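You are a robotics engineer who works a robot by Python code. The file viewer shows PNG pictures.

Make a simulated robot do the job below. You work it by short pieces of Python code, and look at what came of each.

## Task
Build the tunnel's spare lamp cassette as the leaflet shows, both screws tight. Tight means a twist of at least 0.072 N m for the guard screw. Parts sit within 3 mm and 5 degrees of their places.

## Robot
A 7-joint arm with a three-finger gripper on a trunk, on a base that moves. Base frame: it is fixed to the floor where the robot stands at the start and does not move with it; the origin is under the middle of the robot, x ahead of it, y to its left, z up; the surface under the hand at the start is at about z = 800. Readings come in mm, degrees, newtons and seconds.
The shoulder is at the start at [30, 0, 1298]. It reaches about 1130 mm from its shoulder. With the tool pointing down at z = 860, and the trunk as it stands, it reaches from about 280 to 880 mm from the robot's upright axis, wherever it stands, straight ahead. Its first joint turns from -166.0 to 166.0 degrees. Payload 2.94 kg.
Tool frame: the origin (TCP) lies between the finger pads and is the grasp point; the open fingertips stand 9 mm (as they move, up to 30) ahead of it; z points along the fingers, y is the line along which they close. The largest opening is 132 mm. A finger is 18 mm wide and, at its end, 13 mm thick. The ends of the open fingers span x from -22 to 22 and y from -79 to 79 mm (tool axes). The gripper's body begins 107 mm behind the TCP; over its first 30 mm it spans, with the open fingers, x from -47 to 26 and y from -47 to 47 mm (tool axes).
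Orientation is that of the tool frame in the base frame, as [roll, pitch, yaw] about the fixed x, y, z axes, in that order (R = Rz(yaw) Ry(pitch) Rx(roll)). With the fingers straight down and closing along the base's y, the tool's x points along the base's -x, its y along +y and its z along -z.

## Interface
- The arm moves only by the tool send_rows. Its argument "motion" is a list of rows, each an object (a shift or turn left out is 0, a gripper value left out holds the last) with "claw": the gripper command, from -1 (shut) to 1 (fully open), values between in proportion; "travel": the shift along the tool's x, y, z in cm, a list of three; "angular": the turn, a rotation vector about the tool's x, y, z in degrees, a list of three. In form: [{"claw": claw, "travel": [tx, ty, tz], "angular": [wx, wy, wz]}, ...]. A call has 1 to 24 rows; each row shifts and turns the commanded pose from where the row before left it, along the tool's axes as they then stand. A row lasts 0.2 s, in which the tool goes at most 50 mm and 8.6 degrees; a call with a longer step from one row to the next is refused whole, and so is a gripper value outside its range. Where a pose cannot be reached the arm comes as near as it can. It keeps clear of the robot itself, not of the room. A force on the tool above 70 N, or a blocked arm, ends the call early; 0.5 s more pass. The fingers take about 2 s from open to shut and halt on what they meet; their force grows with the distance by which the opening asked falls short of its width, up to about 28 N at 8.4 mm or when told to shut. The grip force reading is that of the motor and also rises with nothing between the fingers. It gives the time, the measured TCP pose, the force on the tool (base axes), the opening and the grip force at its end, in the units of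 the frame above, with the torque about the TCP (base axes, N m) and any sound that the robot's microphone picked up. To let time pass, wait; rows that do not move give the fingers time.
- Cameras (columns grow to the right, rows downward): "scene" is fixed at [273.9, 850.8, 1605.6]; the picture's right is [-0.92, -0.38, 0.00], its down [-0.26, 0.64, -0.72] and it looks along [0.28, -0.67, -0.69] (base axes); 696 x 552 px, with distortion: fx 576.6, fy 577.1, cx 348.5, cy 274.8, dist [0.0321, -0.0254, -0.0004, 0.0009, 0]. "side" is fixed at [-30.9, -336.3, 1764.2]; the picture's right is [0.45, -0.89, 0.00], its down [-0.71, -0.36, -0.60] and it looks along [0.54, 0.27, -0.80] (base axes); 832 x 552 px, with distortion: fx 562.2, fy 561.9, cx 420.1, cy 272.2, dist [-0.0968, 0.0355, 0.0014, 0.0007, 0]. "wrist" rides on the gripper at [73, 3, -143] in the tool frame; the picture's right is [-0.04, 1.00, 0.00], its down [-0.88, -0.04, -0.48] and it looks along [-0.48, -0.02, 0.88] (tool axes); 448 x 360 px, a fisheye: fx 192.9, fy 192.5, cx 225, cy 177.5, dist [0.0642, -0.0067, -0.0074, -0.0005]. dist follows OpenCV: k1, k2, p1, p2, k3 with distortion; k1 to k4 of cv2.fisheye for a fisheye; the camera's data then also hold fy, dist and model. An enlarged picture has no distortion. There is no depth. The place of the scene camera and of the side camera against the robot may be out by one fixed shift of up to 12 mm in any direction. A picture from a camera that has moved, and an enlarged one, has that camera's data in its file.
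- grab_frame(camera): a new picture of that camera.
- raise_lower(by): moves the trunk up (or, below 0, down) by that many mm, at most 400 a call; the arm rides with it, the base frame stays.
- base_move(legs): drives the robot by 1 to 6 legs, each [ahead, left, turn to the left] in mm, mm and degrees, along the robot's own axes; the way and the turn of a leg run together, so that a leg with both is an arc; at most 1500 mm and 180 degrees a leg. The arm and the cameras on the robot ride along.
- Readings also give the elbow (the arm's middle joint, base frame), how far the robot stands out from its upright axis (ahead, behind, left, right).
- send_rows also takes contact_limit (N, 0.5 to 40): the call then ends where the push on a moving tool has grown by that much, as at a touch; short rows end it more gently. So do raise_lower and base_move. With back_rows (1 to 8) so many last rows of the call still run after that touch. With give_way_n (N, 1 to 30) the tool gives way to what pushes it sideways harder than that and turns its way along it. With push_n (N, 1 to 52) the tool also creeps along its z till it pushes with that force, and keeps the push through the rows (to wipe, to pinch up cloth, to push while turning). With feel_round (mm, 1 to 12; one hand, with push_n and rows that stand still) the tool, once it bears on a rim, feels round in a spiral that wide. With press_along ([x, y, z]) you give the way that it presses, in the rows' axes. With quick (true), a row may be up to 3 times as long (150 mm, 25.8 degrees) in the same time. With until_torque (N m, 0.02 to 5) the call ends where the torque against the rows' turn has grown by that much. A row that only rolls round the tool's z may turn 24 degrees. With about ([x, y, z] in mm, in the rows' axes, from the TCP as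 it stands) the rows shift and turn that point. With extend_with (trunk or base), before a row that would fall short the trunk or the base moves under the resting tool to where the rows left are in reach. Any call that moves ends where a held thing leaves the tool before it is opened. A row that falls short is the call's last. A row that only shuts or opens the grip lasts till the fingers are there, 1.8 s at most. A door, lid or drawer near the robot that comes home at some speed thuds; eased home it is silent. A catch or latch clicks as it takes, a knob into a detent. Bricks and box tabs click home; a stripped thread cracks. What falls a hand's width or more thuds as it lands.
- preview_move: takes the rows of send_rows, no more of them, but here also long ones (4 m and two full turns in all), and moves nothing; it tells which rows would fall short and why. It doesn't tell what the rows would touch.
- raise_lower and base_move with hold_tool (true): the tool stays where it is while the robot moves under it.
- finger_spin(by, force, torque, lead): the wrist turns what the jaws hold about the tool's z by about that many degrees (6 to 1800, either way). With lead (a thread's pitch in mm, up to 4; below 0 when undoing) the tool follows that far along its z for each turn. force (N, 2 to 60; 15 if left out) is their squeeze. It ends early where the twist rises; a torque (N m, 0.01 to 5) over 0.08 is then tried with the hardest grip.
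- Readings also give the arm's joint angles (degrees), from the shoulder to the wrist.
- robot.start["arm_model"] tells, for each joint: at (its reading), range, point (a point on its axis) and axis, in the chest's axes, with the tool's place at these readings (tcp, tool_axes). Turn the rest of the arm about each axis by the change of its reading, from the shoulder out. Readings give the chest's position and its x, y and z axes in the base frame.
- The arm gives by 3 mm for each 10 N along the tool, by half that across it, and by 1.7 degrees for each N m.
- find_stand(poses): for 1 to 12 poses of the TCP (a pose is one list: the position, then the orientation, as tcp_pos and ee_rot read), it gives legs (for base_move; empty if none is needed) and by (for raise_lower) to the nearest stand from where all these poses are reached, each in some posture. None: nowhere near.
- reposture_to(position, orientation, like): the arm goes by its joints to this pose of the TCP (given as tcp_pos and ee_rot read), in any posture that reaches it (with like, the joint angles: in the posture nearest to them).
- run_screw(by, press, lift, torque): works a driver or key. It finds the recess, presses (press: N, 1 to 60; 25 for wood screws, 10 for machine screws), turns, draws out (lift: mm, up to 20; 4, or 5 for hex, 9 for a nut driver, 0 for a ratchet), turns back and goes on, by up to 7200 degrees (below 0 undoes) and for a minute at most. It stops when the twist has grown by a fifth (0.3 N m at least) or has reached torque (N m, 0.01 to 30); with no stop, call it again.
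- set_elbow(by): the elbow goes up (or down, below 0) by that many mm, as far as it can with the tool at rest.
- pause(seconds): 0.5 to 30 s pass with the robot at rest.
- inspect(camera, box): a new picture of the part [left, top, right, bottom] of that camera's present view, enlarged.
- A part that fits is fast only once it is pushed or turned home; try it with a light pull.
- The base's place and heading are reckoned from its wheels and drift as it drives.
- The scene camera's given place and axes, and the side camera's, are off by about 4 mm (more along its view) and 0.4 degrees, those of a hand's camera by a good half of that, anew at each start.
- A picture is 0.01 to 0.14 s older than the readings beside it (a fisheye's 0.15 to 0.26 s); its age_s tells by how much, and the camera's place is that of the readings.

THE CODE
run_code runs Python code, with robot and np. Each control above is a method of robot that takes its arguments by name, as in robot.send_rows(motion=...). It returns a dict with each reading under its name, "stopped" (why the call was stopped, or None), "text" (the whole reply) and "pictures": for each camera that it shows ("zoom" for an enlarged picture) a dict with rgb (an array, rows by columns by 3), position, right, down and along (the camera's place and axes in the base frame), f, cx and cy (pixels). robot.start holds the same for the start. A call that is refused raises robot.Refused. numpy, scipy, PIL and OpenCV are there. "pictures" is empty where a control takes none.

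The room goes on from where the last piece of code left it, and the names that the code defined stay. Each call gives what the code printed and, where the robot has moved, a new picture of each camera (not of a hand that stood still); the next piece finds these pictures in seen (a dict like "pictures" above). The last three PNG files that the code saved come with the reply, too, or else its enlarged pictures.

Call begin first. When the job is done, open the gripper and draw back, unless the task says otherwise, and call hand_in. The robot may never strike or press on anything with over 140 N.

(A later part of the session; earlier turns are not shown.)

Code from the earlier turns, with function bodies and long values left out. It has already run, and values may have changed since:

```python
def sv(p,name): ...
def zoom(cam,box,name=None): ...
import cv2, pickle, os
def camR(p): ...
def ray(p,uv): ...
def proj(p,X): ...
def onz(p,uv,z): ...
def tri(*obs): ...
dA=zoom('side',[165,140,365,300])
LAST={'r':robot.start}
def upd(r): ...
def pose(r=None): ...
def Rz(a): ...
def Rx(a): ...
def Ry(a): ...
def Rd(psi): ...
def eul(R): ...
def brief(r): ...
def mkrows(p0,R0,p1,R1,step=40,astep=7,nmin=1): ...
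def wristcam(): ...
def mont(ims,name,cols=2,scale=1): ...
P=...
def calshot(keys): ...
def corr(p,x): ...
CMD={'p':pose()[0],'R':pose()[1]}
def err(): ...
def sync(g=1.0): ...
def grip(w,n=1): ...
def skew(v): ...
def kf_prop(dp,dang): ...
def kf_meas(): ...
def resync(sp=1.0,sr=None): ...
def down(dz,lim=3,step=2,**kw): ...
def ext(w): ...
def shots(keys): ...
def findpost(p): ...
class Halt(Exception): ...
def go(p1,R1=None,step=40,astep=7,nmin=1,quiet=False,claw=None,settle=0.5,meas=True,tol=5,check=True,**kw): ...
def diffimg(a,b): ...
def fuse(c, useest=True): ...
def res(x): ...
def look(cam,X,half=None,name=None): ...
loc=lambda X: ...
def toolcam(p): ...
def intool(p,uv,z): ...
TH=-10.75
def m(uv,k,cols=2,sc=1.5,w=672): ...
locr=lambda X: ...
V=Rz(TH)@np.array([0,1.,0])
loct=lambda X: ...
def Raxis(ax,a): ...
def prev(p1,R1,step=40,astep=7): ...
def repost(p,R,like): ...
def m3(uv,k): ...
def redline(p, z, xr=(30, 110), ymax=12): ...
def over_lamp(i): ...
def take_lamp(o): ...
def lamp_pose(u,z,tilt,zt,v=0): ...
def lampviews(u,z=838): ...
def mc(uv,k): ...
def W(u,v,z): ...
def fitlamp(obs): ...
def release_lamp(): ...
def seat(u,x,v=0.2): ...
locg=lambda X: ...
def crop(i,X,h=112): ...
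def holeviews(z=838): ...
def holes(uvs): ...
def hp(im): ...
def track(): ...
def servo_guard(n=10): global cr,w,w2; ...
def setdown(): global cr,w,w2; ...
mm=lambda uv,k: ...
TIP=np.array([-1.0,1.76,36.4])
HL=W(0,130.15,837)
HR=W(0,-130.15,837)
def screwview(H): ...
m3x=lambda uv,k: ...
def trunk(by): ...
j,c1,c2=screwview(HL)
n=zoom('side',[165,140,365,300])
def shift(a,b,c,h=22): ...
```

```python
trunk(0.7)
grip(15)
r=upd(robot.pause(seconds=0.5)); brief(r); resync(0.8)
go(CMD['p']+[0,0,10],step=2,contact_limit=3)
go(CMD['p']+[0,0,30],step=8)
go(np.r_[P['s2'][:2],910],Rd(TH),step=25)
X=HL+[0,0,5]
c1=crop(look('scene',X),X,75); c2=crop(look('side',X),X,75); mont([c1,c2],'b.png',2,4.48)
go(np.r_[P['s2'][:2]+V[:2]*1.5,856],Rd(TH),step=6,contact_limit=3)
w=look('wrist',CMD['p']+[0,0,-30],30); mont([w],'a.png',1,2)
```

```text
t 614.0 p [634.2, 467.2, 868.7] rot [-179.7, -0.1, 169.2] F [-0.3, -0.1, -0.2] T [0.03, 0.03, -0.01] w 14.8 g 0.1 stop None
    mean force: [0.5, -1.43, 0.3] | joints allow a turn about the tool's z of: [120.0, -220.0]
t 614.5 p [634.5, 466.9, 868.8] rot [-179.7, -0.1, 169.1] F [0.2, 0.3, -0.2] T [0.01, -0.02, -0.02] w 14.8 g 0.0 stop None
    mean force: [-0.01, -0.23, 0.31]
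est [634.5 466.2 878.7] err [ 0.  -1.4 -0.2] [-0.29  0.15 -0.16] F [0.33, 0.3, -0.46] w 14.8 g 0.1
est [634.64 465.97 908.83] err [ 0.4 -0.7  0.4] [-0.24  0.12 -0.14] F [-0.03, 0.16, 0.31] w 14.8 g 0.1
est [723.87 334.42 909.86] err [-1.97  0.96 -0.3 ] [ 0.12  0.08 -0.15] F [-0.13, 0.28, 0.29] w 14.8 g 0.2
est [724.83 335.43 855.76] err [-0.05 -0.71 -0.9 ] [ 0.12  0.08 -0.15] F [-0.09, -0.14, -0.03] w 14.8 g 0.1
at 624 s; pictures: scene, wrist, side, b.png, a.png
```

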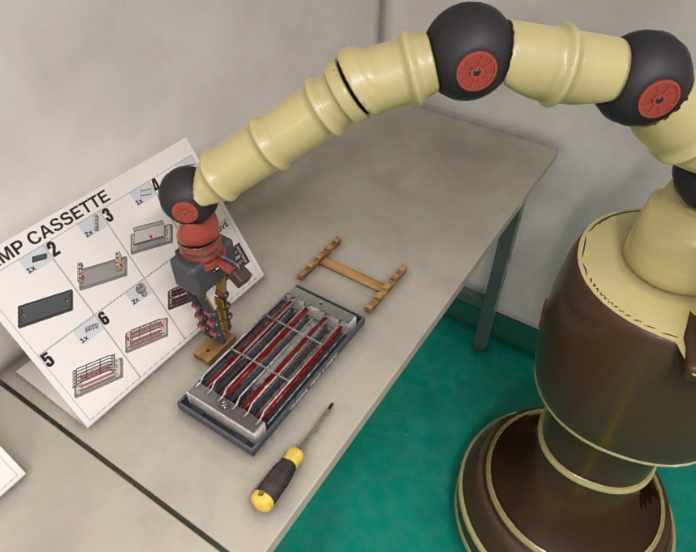

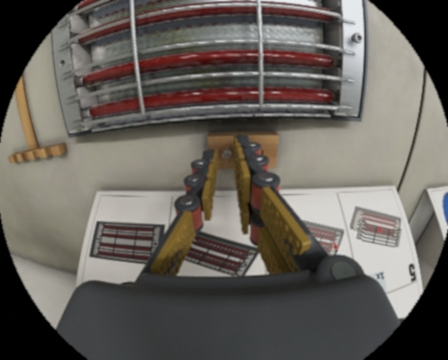

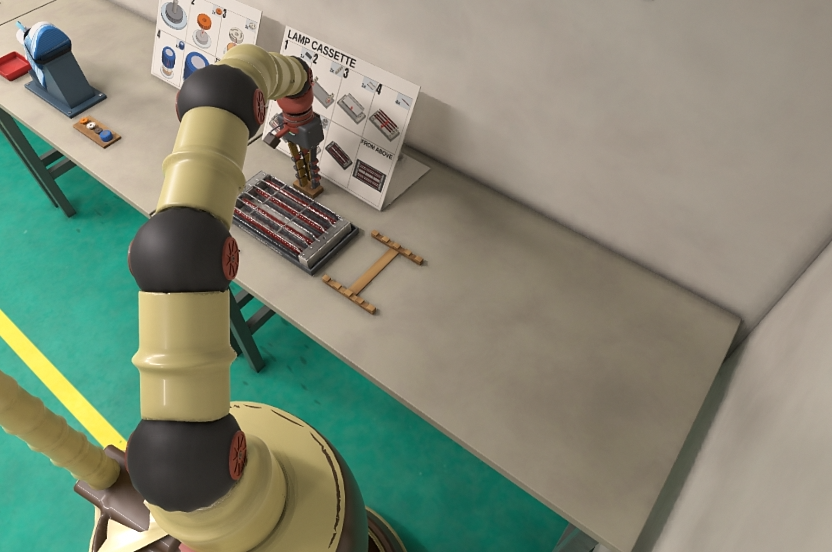

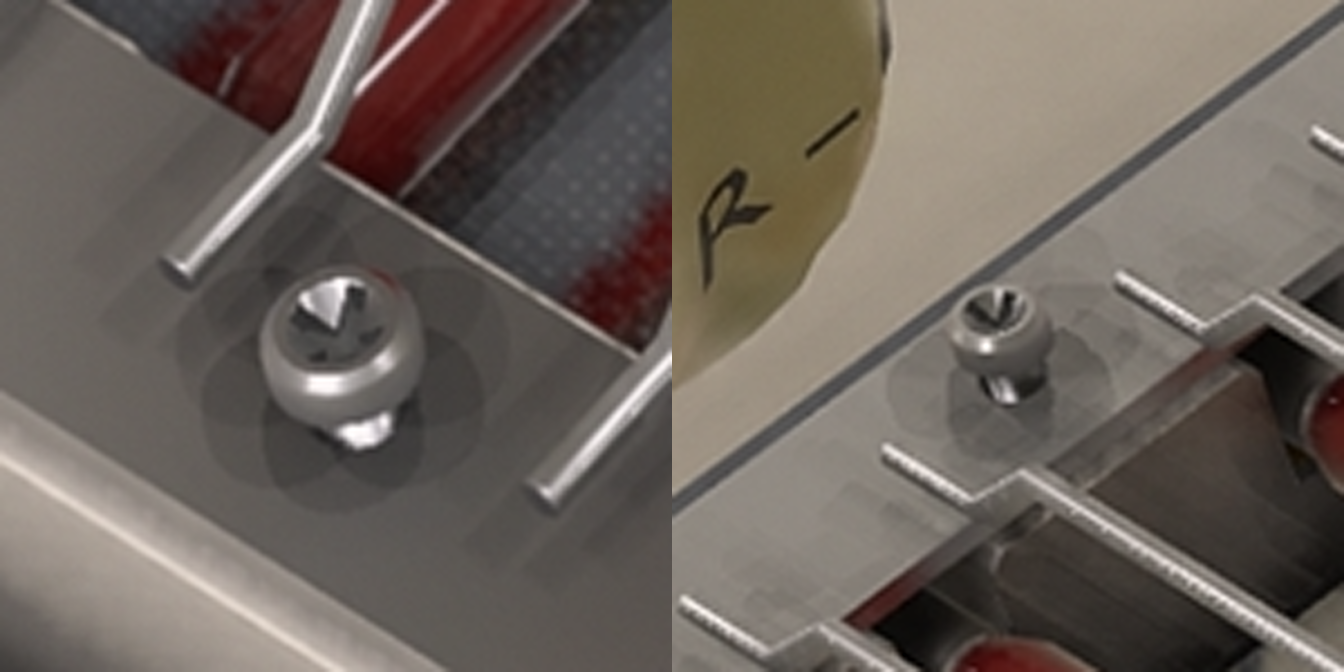

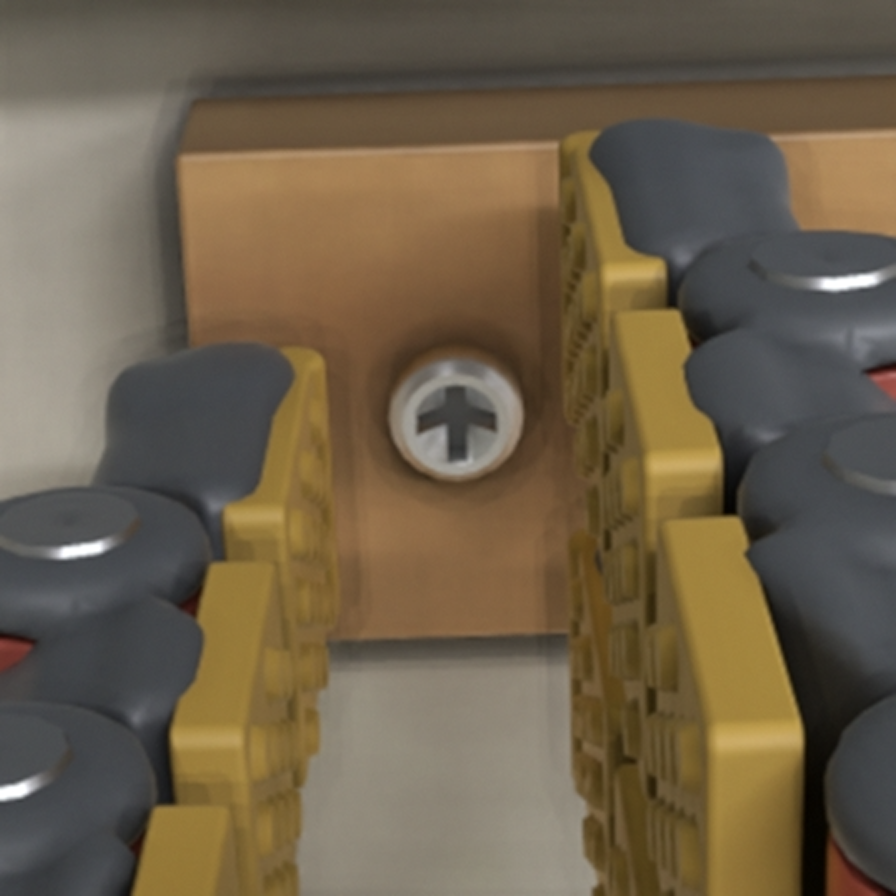

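```python
SL,e=tri((c1,mm((334,324),0)),(c2,mm((993,309),1))); print('screw L top',SL,loct(SL),e)
ht=intool(w,(457/2,422/2),CMD['p'][2]-818.3); print(ht)
go(CMD['p']+CMD['R']@np.array([ht[0]+1.1,ht[1]-1.2,10]),step=2,meas=False,contact_limit=3)
r=down(6,2.5,0.5); r=upd(robot.pause(seconds=0.5)); brief(r)
w0=look('wrist',CMD['p']+[0,0,-26],30)
r=grip(4); r=upd(robot.pause(seconds=0.5)); brief(r)
w=look('wrist',CMD['p']+[0,0,-26],30)
if not 4.6<r['gripper_width']<9.5 or r['grasp_force']<4: mont([w0,w],'a.png',2,1.5); raise Halt('grip')
go(CMD['p']+[0,0,14],step=1.2,meas=False)
go(CMD['p']+[0,0,12],step=3)
w1=look('wrist',CMD['p']+[0,0,-30],30); mont([w0,w,w1],'a.png',3,1)
```

```text
screw L top [634.86 468.12 845.42] [ -0.56 130.82 845.42] [0.35, 0.35]
[-0.66  0.85 37.46]
est [724.33 335.17 845.76] err [ 0.07 -0.37 -1.06] [ 0.11  0.07 -0.15] F [-0.29, 0.13, -0.12] w 14.8 g 0.0
t 628.7 p [724.5, 334.1, 842.7] rot [179.9, -0.1, 169.1] F [-0.7, -0.2, 0.7] T [-0.03, 0.03, -0.02] w 14.8 g 0.1 stop stopped in row 11: the force on the tool changed by as much as was asked; the commanded pose now lies on the row's line, as far along as the tool got
    joints allow a turn about the tool's z of: [130.0, -200.0] | stopped in row 11: the force on the tool changed by as much as was asked; the commanded pose now lies on the row's line, as far along as the tool got
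t 629.3 p [724.6, 334.4, 842.7] rot [179.9, -0.1, 169.1] F [-0.2, -0.3, 0.9] T [0.0, 0.03, -0.04] w 14.8 g 0.1 stop None
    mean force: [-0.06, -0.46, 0.78]
t 630.3 p [724.8, 334.4, 842.5] rot [-180.0, -0.1, 169.1] F [0.1, -0.5, 0.1] T [-0.04, 0.0, -0.01] w 6.1 g 5.5 stop None
    mean force: [-0.12, 0.24, 0.23] | joints allow a turn about the tool's z of: [130.0, -200.0]
t 630.9 p [724.8, 334.5, 842.5] rot [-180.0, -0.1, 169.1] F [0.4, -0.7, -0.5] T [0.02, 0.0, 0.01] w 6.1 g 5.5 stop None
    mean force: [0.1, 0.04, -0.01]
est [724.5 334.1 856.7] err [ 0.4  1.9 -0.3] [ 0.01  0.09 -0.15] F [-0.14, 0.15, 0.12] w 5.5 g 4.9
est [724.2  334.95 869.01] err [-0.5  1.4  0.5] [ 0.01  0.09 -0.15] F [0.31, -0.26, -0.31] w 5.5 g 5.1
at 636 s; pictures: scene, wrist, side, a.png
```

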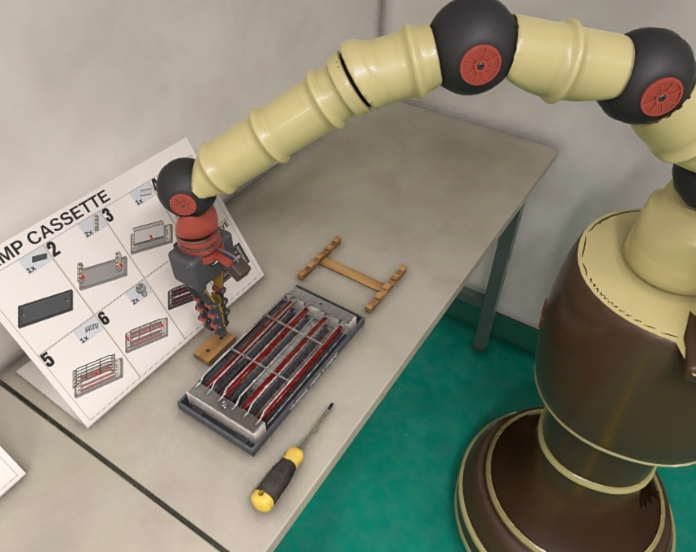

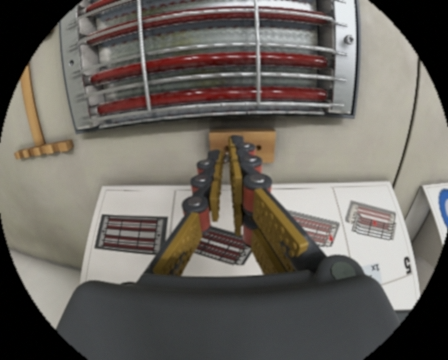

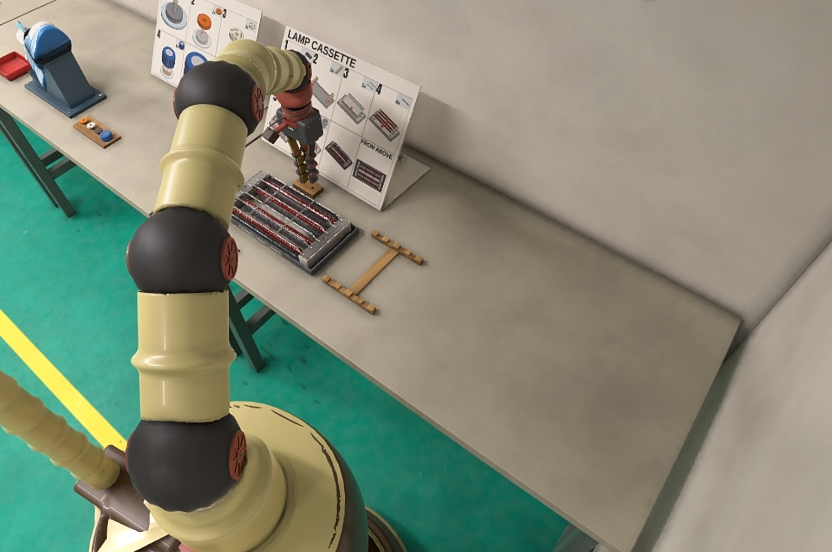

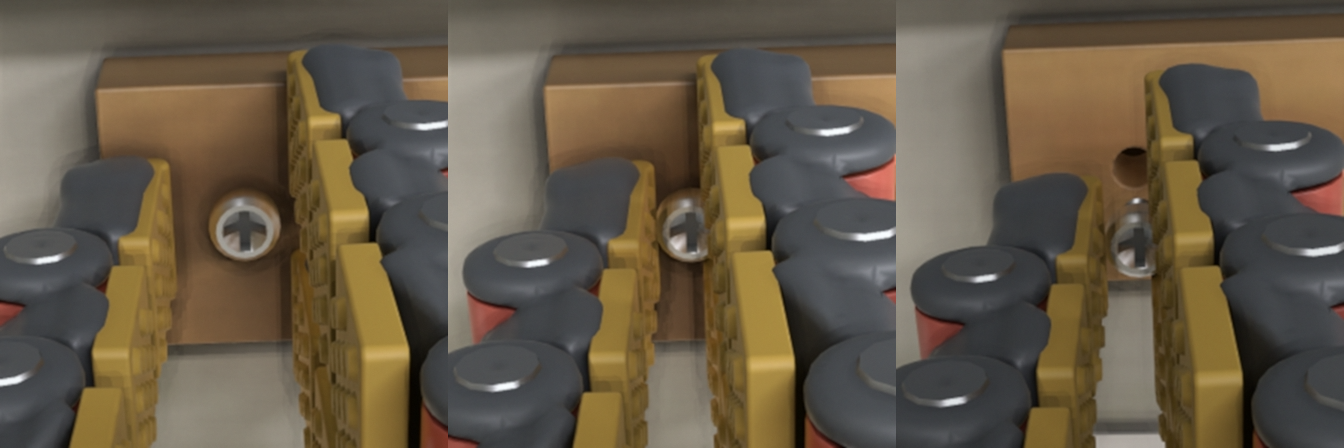

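```python
go(CMD['p']+[0,0,45],step=12)
go([690,100,915],step=20)
go([600,-70,890],Raxis(V,45)@Rd(TH),step=20,astep=5)
X=CMD['p']+CMD['R'][:,2]*30
w=look('wrist',X,30)
c1=crop(look('scene',X),X,75); c2=crop(look('side',X),X,75); mont([c1,c2],'b.png',2,4.48); mont([w],'a.png',1,2)
```

```text
est [724.31 334.08 914.  ] err [ 0.3  -2.25 -0.01] [ 0.01  0.08 -0.13] F [0.08, -0.26, -0.07] w 5.5 g 5.1
est [689.68 100.17 914.64] err [-0.7  0.4 -0.8] [ 0.01  0.08 -0.13] F [-0.29, 0.41, -0.33] w 5.5 g 5.0
est [600.45 -70.41 888.89] err [ 0.8 -0.9 -2.3] [0.16 0.07 0.21] F [-0.07, 0.08, 0.22] w 5.5 g 4.7
at 644 s; pictures: scene, wrist, side, b.png, a.png
```

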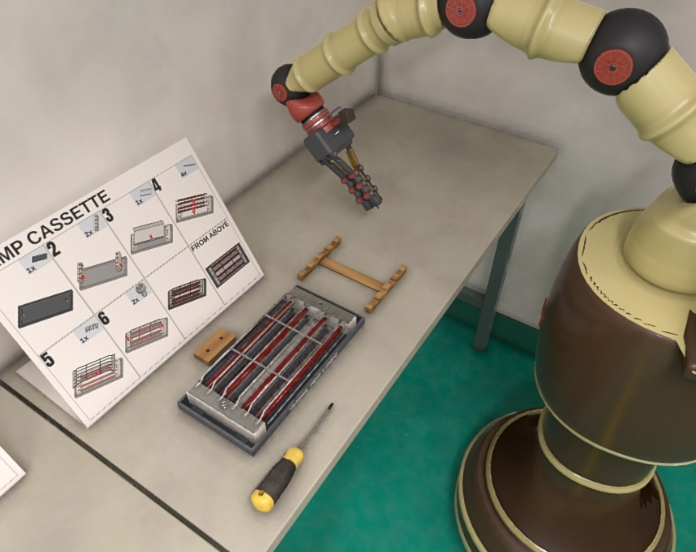

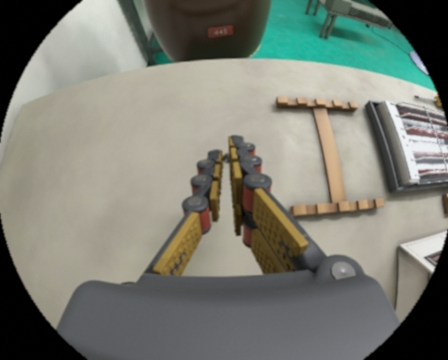

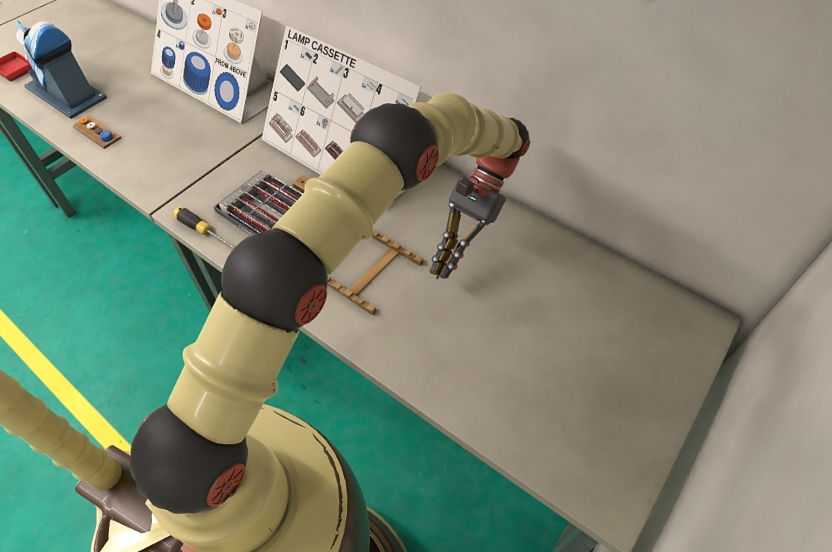

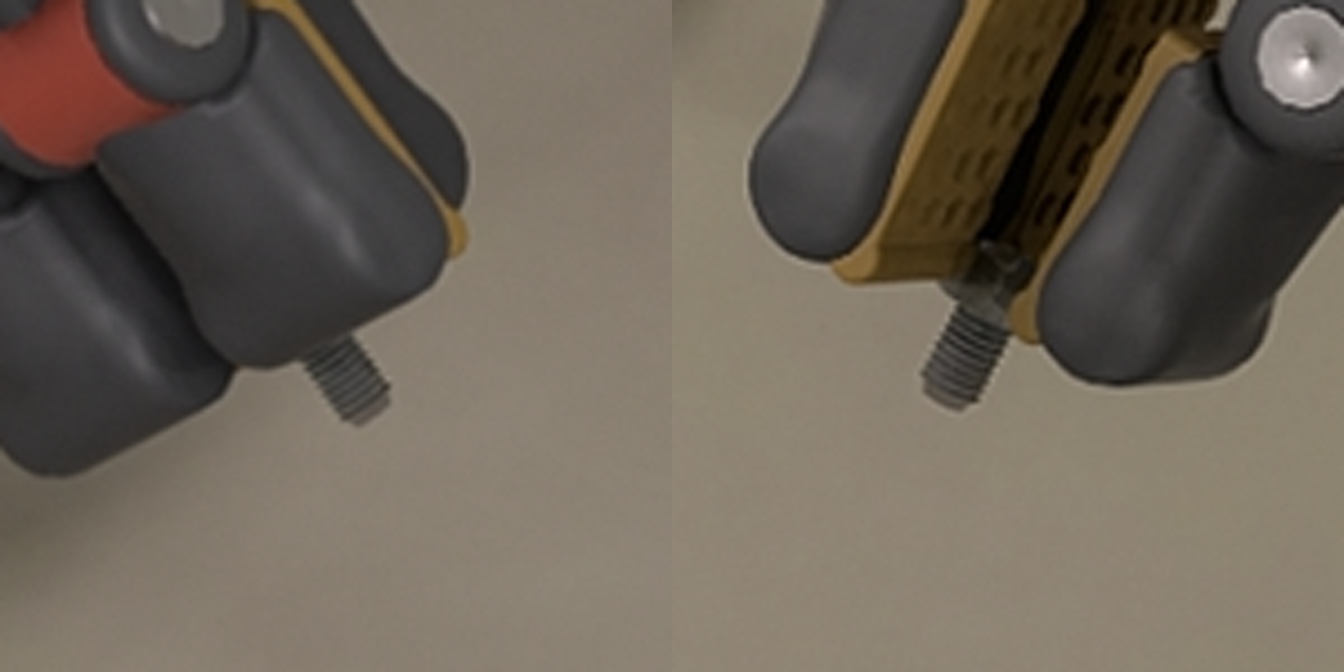

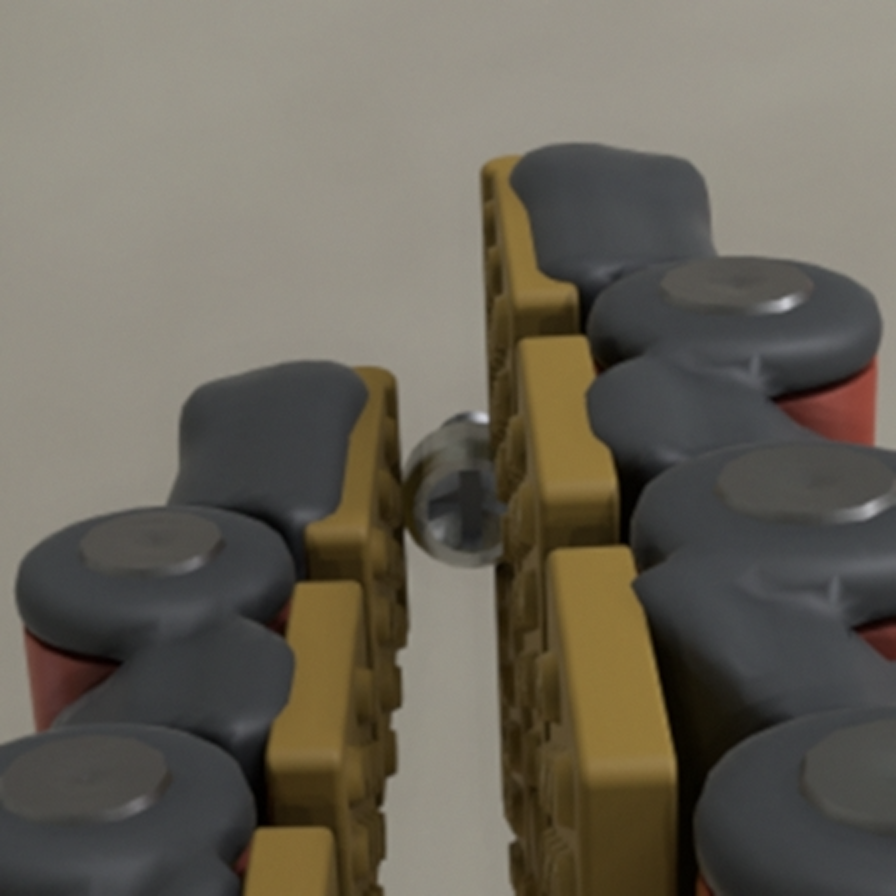

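```python
te=intool(w,(471/2,411/2),36.5); print('tip edge',te)
TIP=np.array([te[0]-2.0,te[1],36.5])
go([590,50,930],Rd(TH),step=20,astep=5)
go([588,120,930],Rd(TH+90),step=20,astep=6)
R_=Rd(TH+180)
go(HR+[0,0,55]-R_@TIP,R_,step=20,astep=6); print(LAST['r']['joint angles'])
go(HR+[0,0,12]-R_@TIP,R_,step=6,contact_limit=3)
j,c1,c2=screwview(HR); print(proj(toolcam(j),[TIP[0],TIP[1],CMD['p'][2]-837.3])*4+1.5)
```

```text
tip edge [ 1.54  1.93 36.5 ]
est [589.85  49.73 930.33] err [-0.4 -0.7  0.9] [ 0.29 -0.06 -0.05] F [-0.31, 0.32, 0.02] w 5.5 g 4.8
est [587.96 120.24 930.44] err [-0.2  0.6  1.1] [ 0.14  0.18 -0.35] F [0.03, -0.05, -0.05] w 5.5 g 4.9
est [587.33 213.58 929.15] err [-0.53  0.36  1.6 ] [ 0.04  0.2  -0.05] F [0.17, 0.0, -0.04] w 5.5 g 5.2
[-20.9, 19.0, 30.4, 85.7, 0.2, 44.6, -148.4]
est [587.38 213.77 885.15] err [-0.53  1.16 -1.2 ] [ 0.04  0.2  -0.05] F [0.16, -0.1, 0.04] w 5.5 g 4.9
[494.69 368.07]
at 658 s; pictures: scene, wrist, side, a.png, b.png
```

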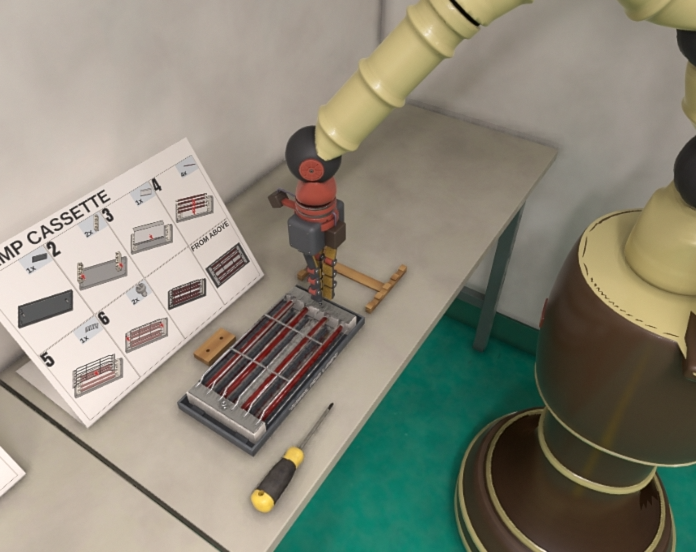

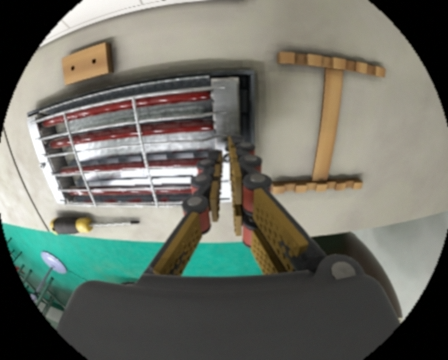

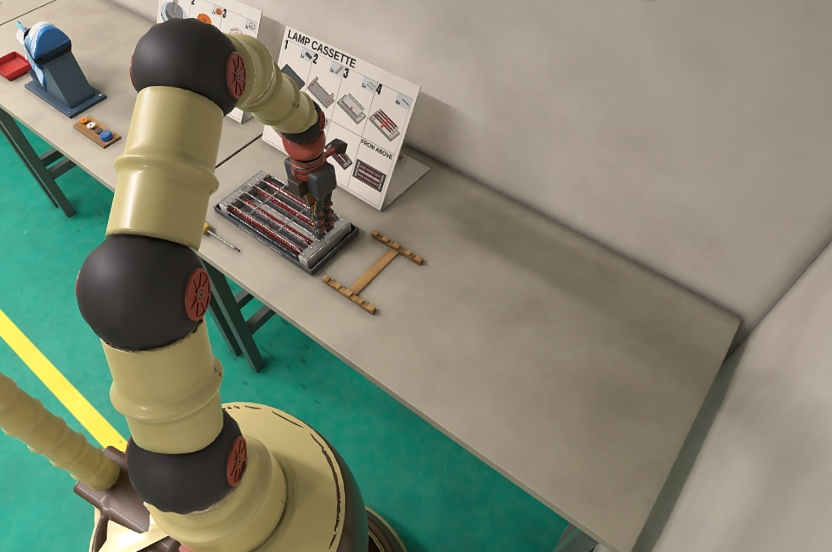

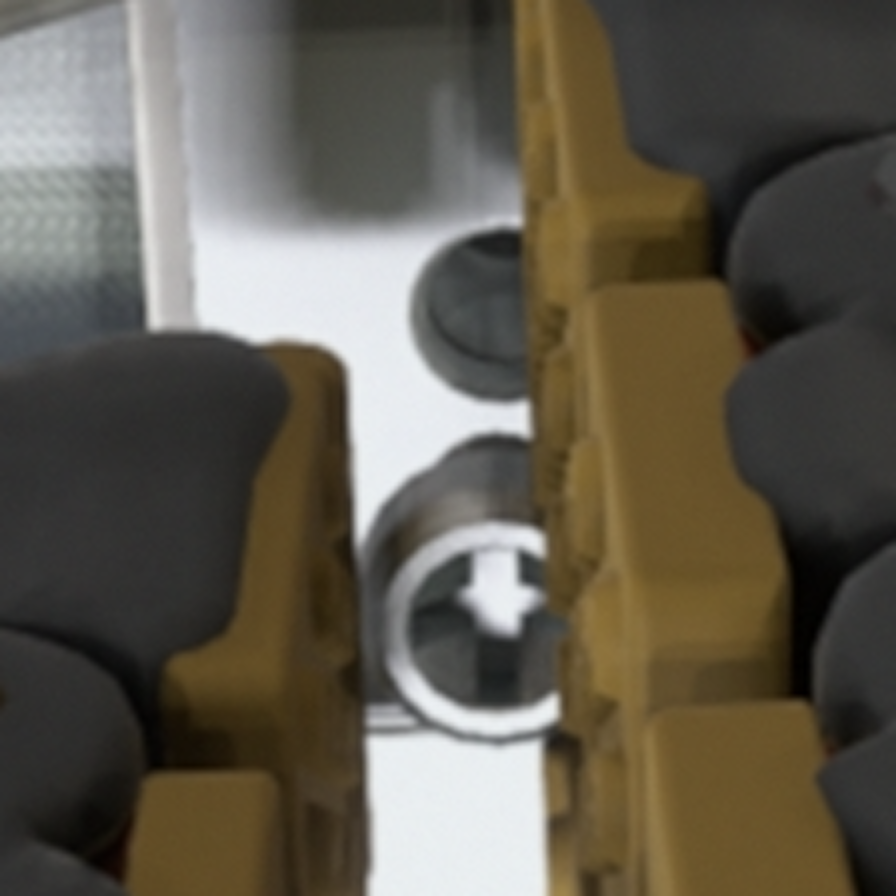

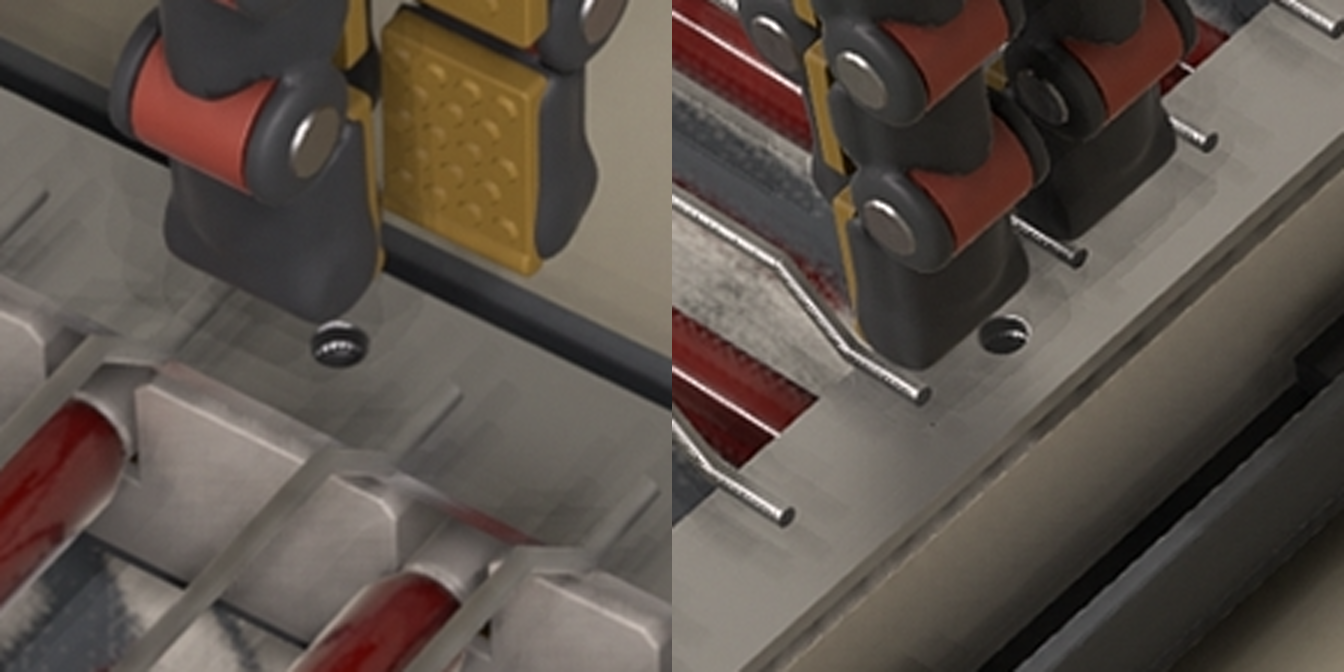

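```python
go(CMD['p']+CMD['R']@np.array([1.7,0.2,5.5]),step=2,contact_limit=2.5)
j,c1,c2=screwview(HR); print(proj(toolcam(j),[TIP[0],TIP[1],CMD['p'][2]-837.3])*4+1.5)
```

```text
est [589.01 213.4  879.66] err [-0.01  0.64  0.05] [ 0.04  0.19 -0.05] F [0.4, -0.06, -0.39] w 5.5 g 5.3
[496.02 431.79]
at 659 s; pictures: scene, wrist, side, a.png, b.png
```

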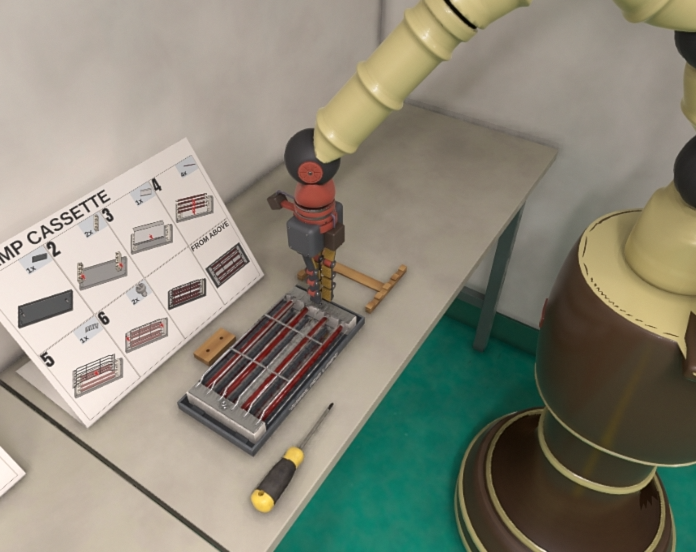

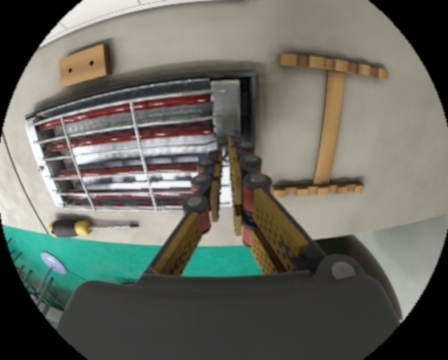

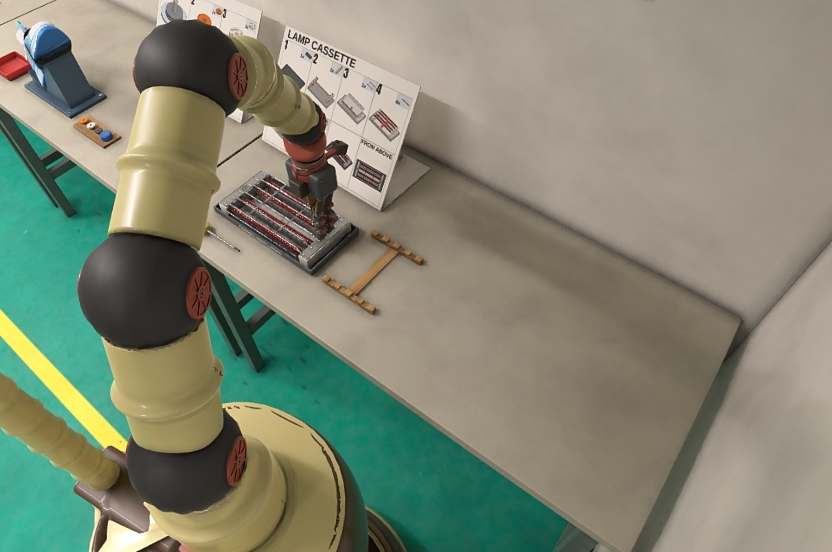

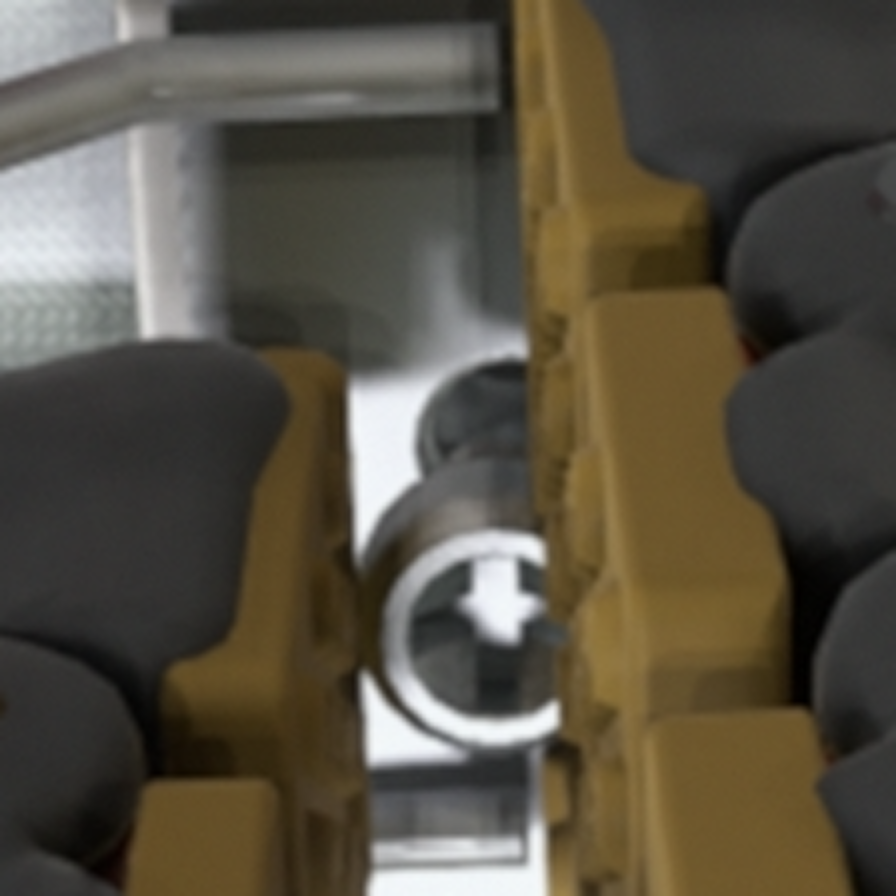

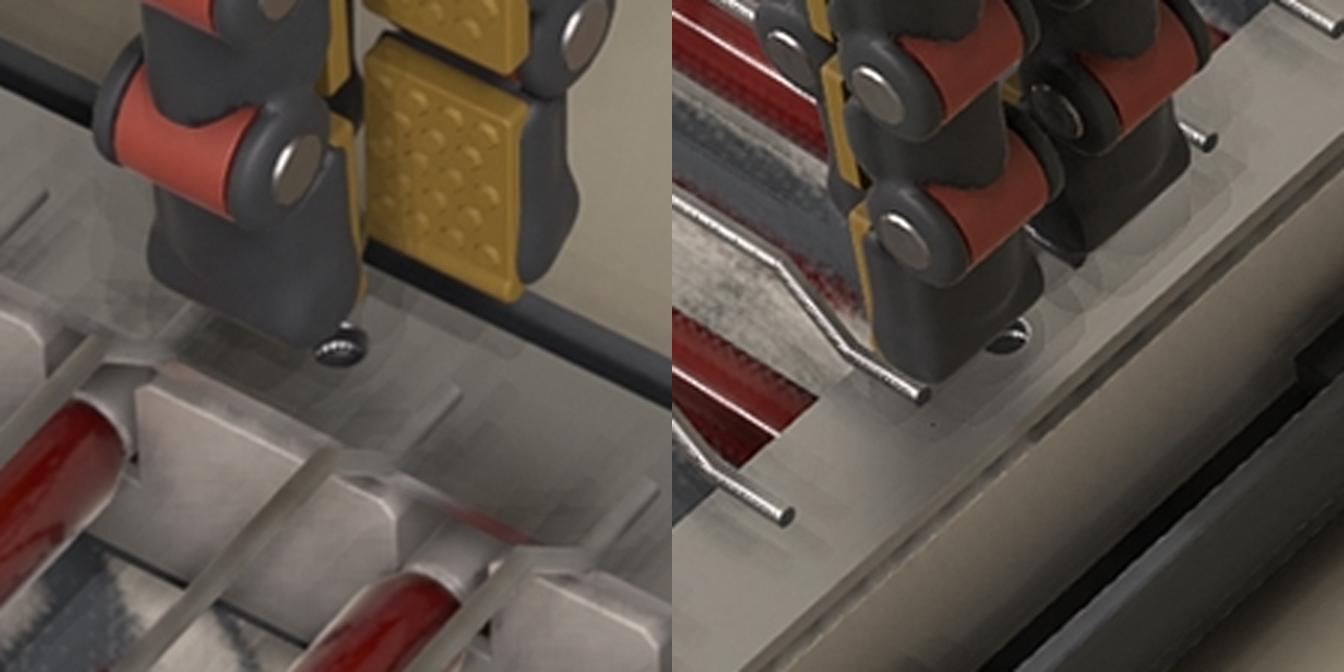

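```python
go(CMD['p']+CMD['R']@np.array([-0.5,0.35,1]),nmin=2,meas=False,contact_limit=2.5)
j,c1,c2=screwview(HR); print(proj(toolcam(j),[TIP[0],TIP[1],CMD['p'][2]-837.3])*4+1.5)
```

```text
est [588.45 213.15 878.66] err [-1.15  0.45  0.04] [ 0.13  0.18 -0.05] F [-0.31, 0.08, -0.03] w 5.5 g 5.3
[490.12 444.47]
at 661 s; pictures: scene, wrist, side, a.png, b.png
```

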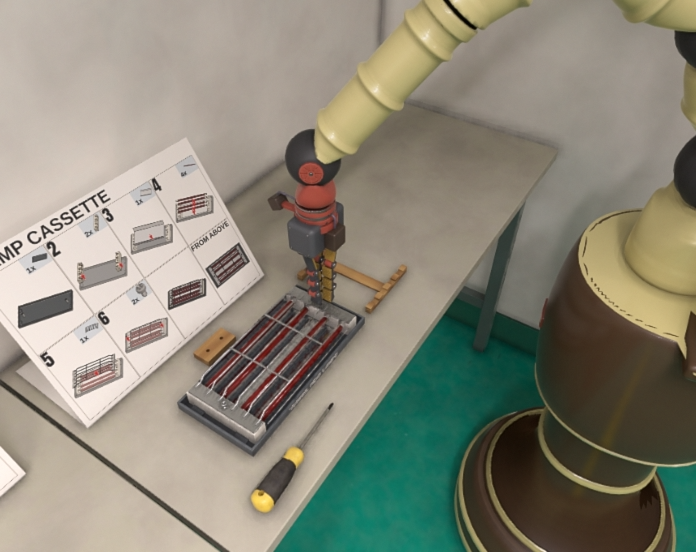

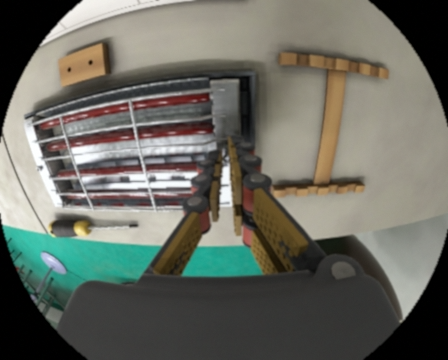

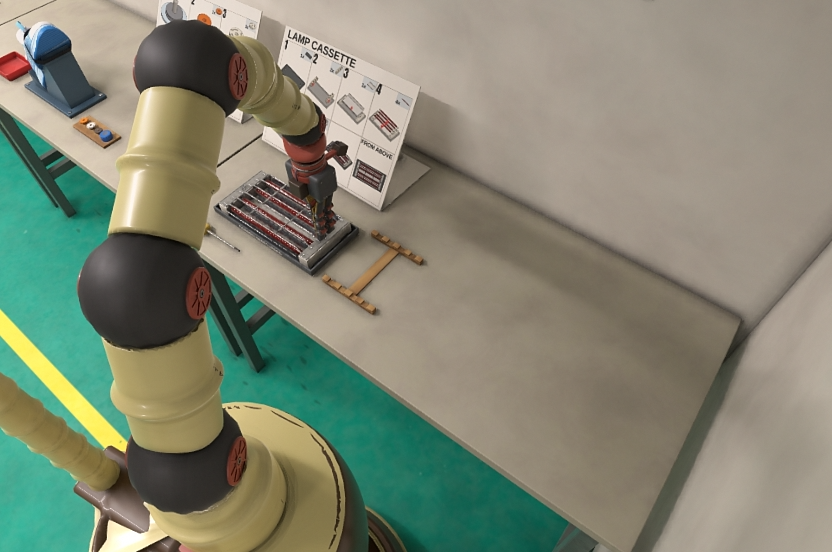

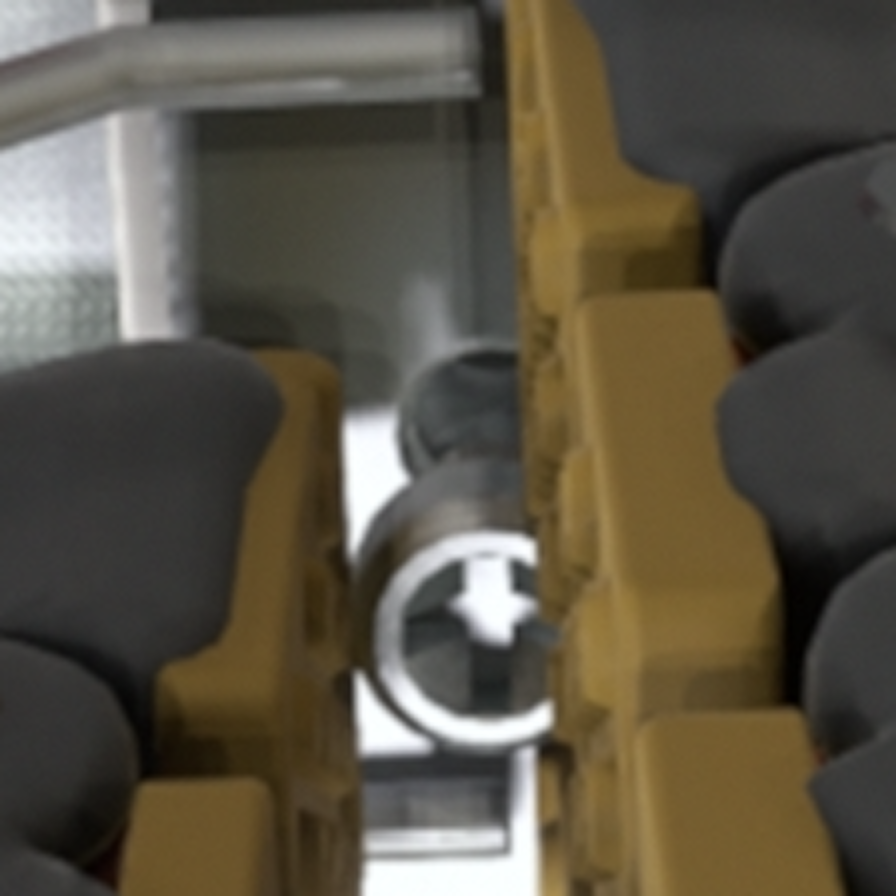

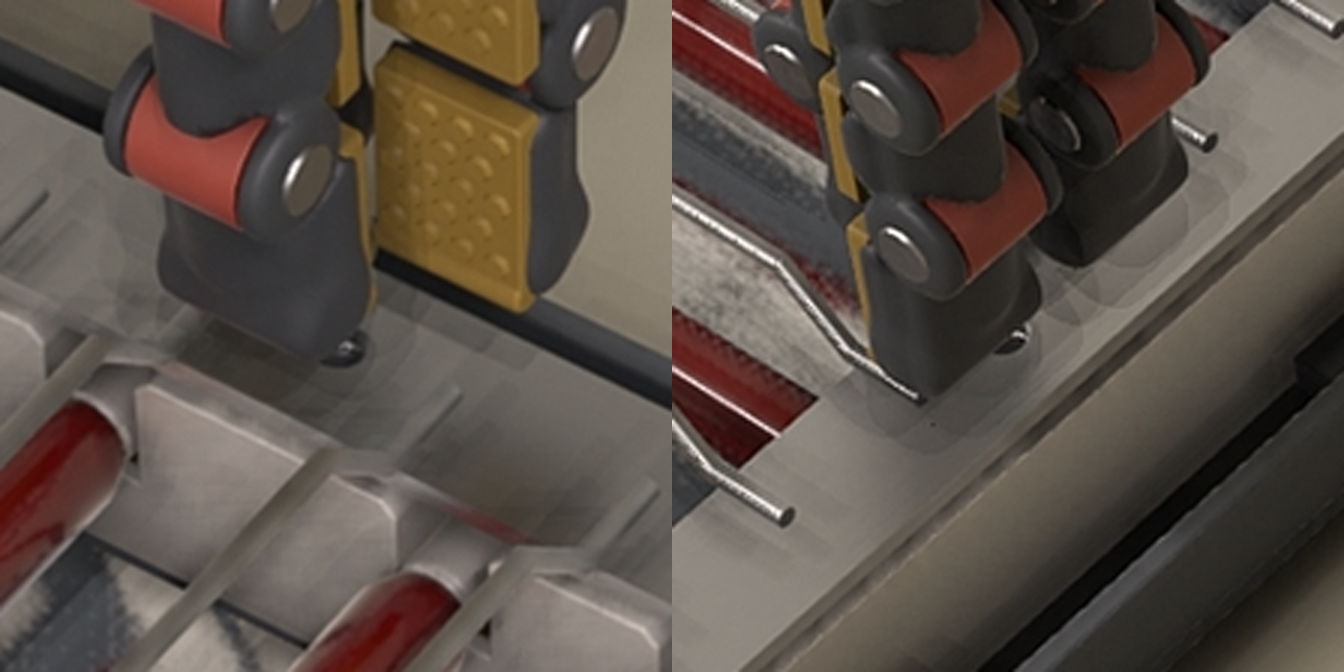

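```python
for i in range(16):
    r=trunk(-1.0 if i<8 else -0.7); F=r['mean force']; print(round(CMD['p'][2],1),r['tcp_pos'],F,r['gripper_width'],r['grasp_force'])
    if F[2]>0.9 or np.hypot(F[0],F[1])>2.5 or CMD['p'][2]<866: break
j,c1,c2=screwview(HR)
```

```text
877.7 [588.7, 213.3, 877.8] [0.15, 0.11, 0.23] 5.5 4.8
876.7 [587.6, 213.6, 876.3] [-0.15, -0.24, -0.13] 5.5 4.9
875.7 [588.9, 213.9, 874.4] [0.02, -0.16, 0.11] 5.5 4.5
874.7 [589.0, 212.5, 875.1] [0.08, -0.05, -0.27] 5.5 4.6
873.7 [588.6, 213.2, 873.5] [0.31, -0.02, -0.02] 5.5 4.7
872.7 [588.6, 213.0, 872.1] [0.42, 0.05, -0.12] 5.5 5.4
871.7 [589.1, 212.9, 871.5] [-0.01, 0.21, -0.08] 5.5 5.3
870.7 [587.9, 213.5, 870.7] [0.15, 0.34, -0.36] 5.5 5.1
870.0 [587.8, 212.5, 869.4] [-0.14, -1.38, -0.07] 5.5 5.0
869.3 [587.4, 211.9, 869.6] [-1.42, -0.55, -0.85] 5.6 4.9
868.6 [587.4, 211.9, 869.6] [-0.88, -2.01, -0.59] 5.6 5.3
867.9 [587.4, 212.0, 869.5] [-1.36, -2.72, 1.8] 5.6 4.6
at 675 s; pictures: scene, wrist, side, a.png, b.png
```

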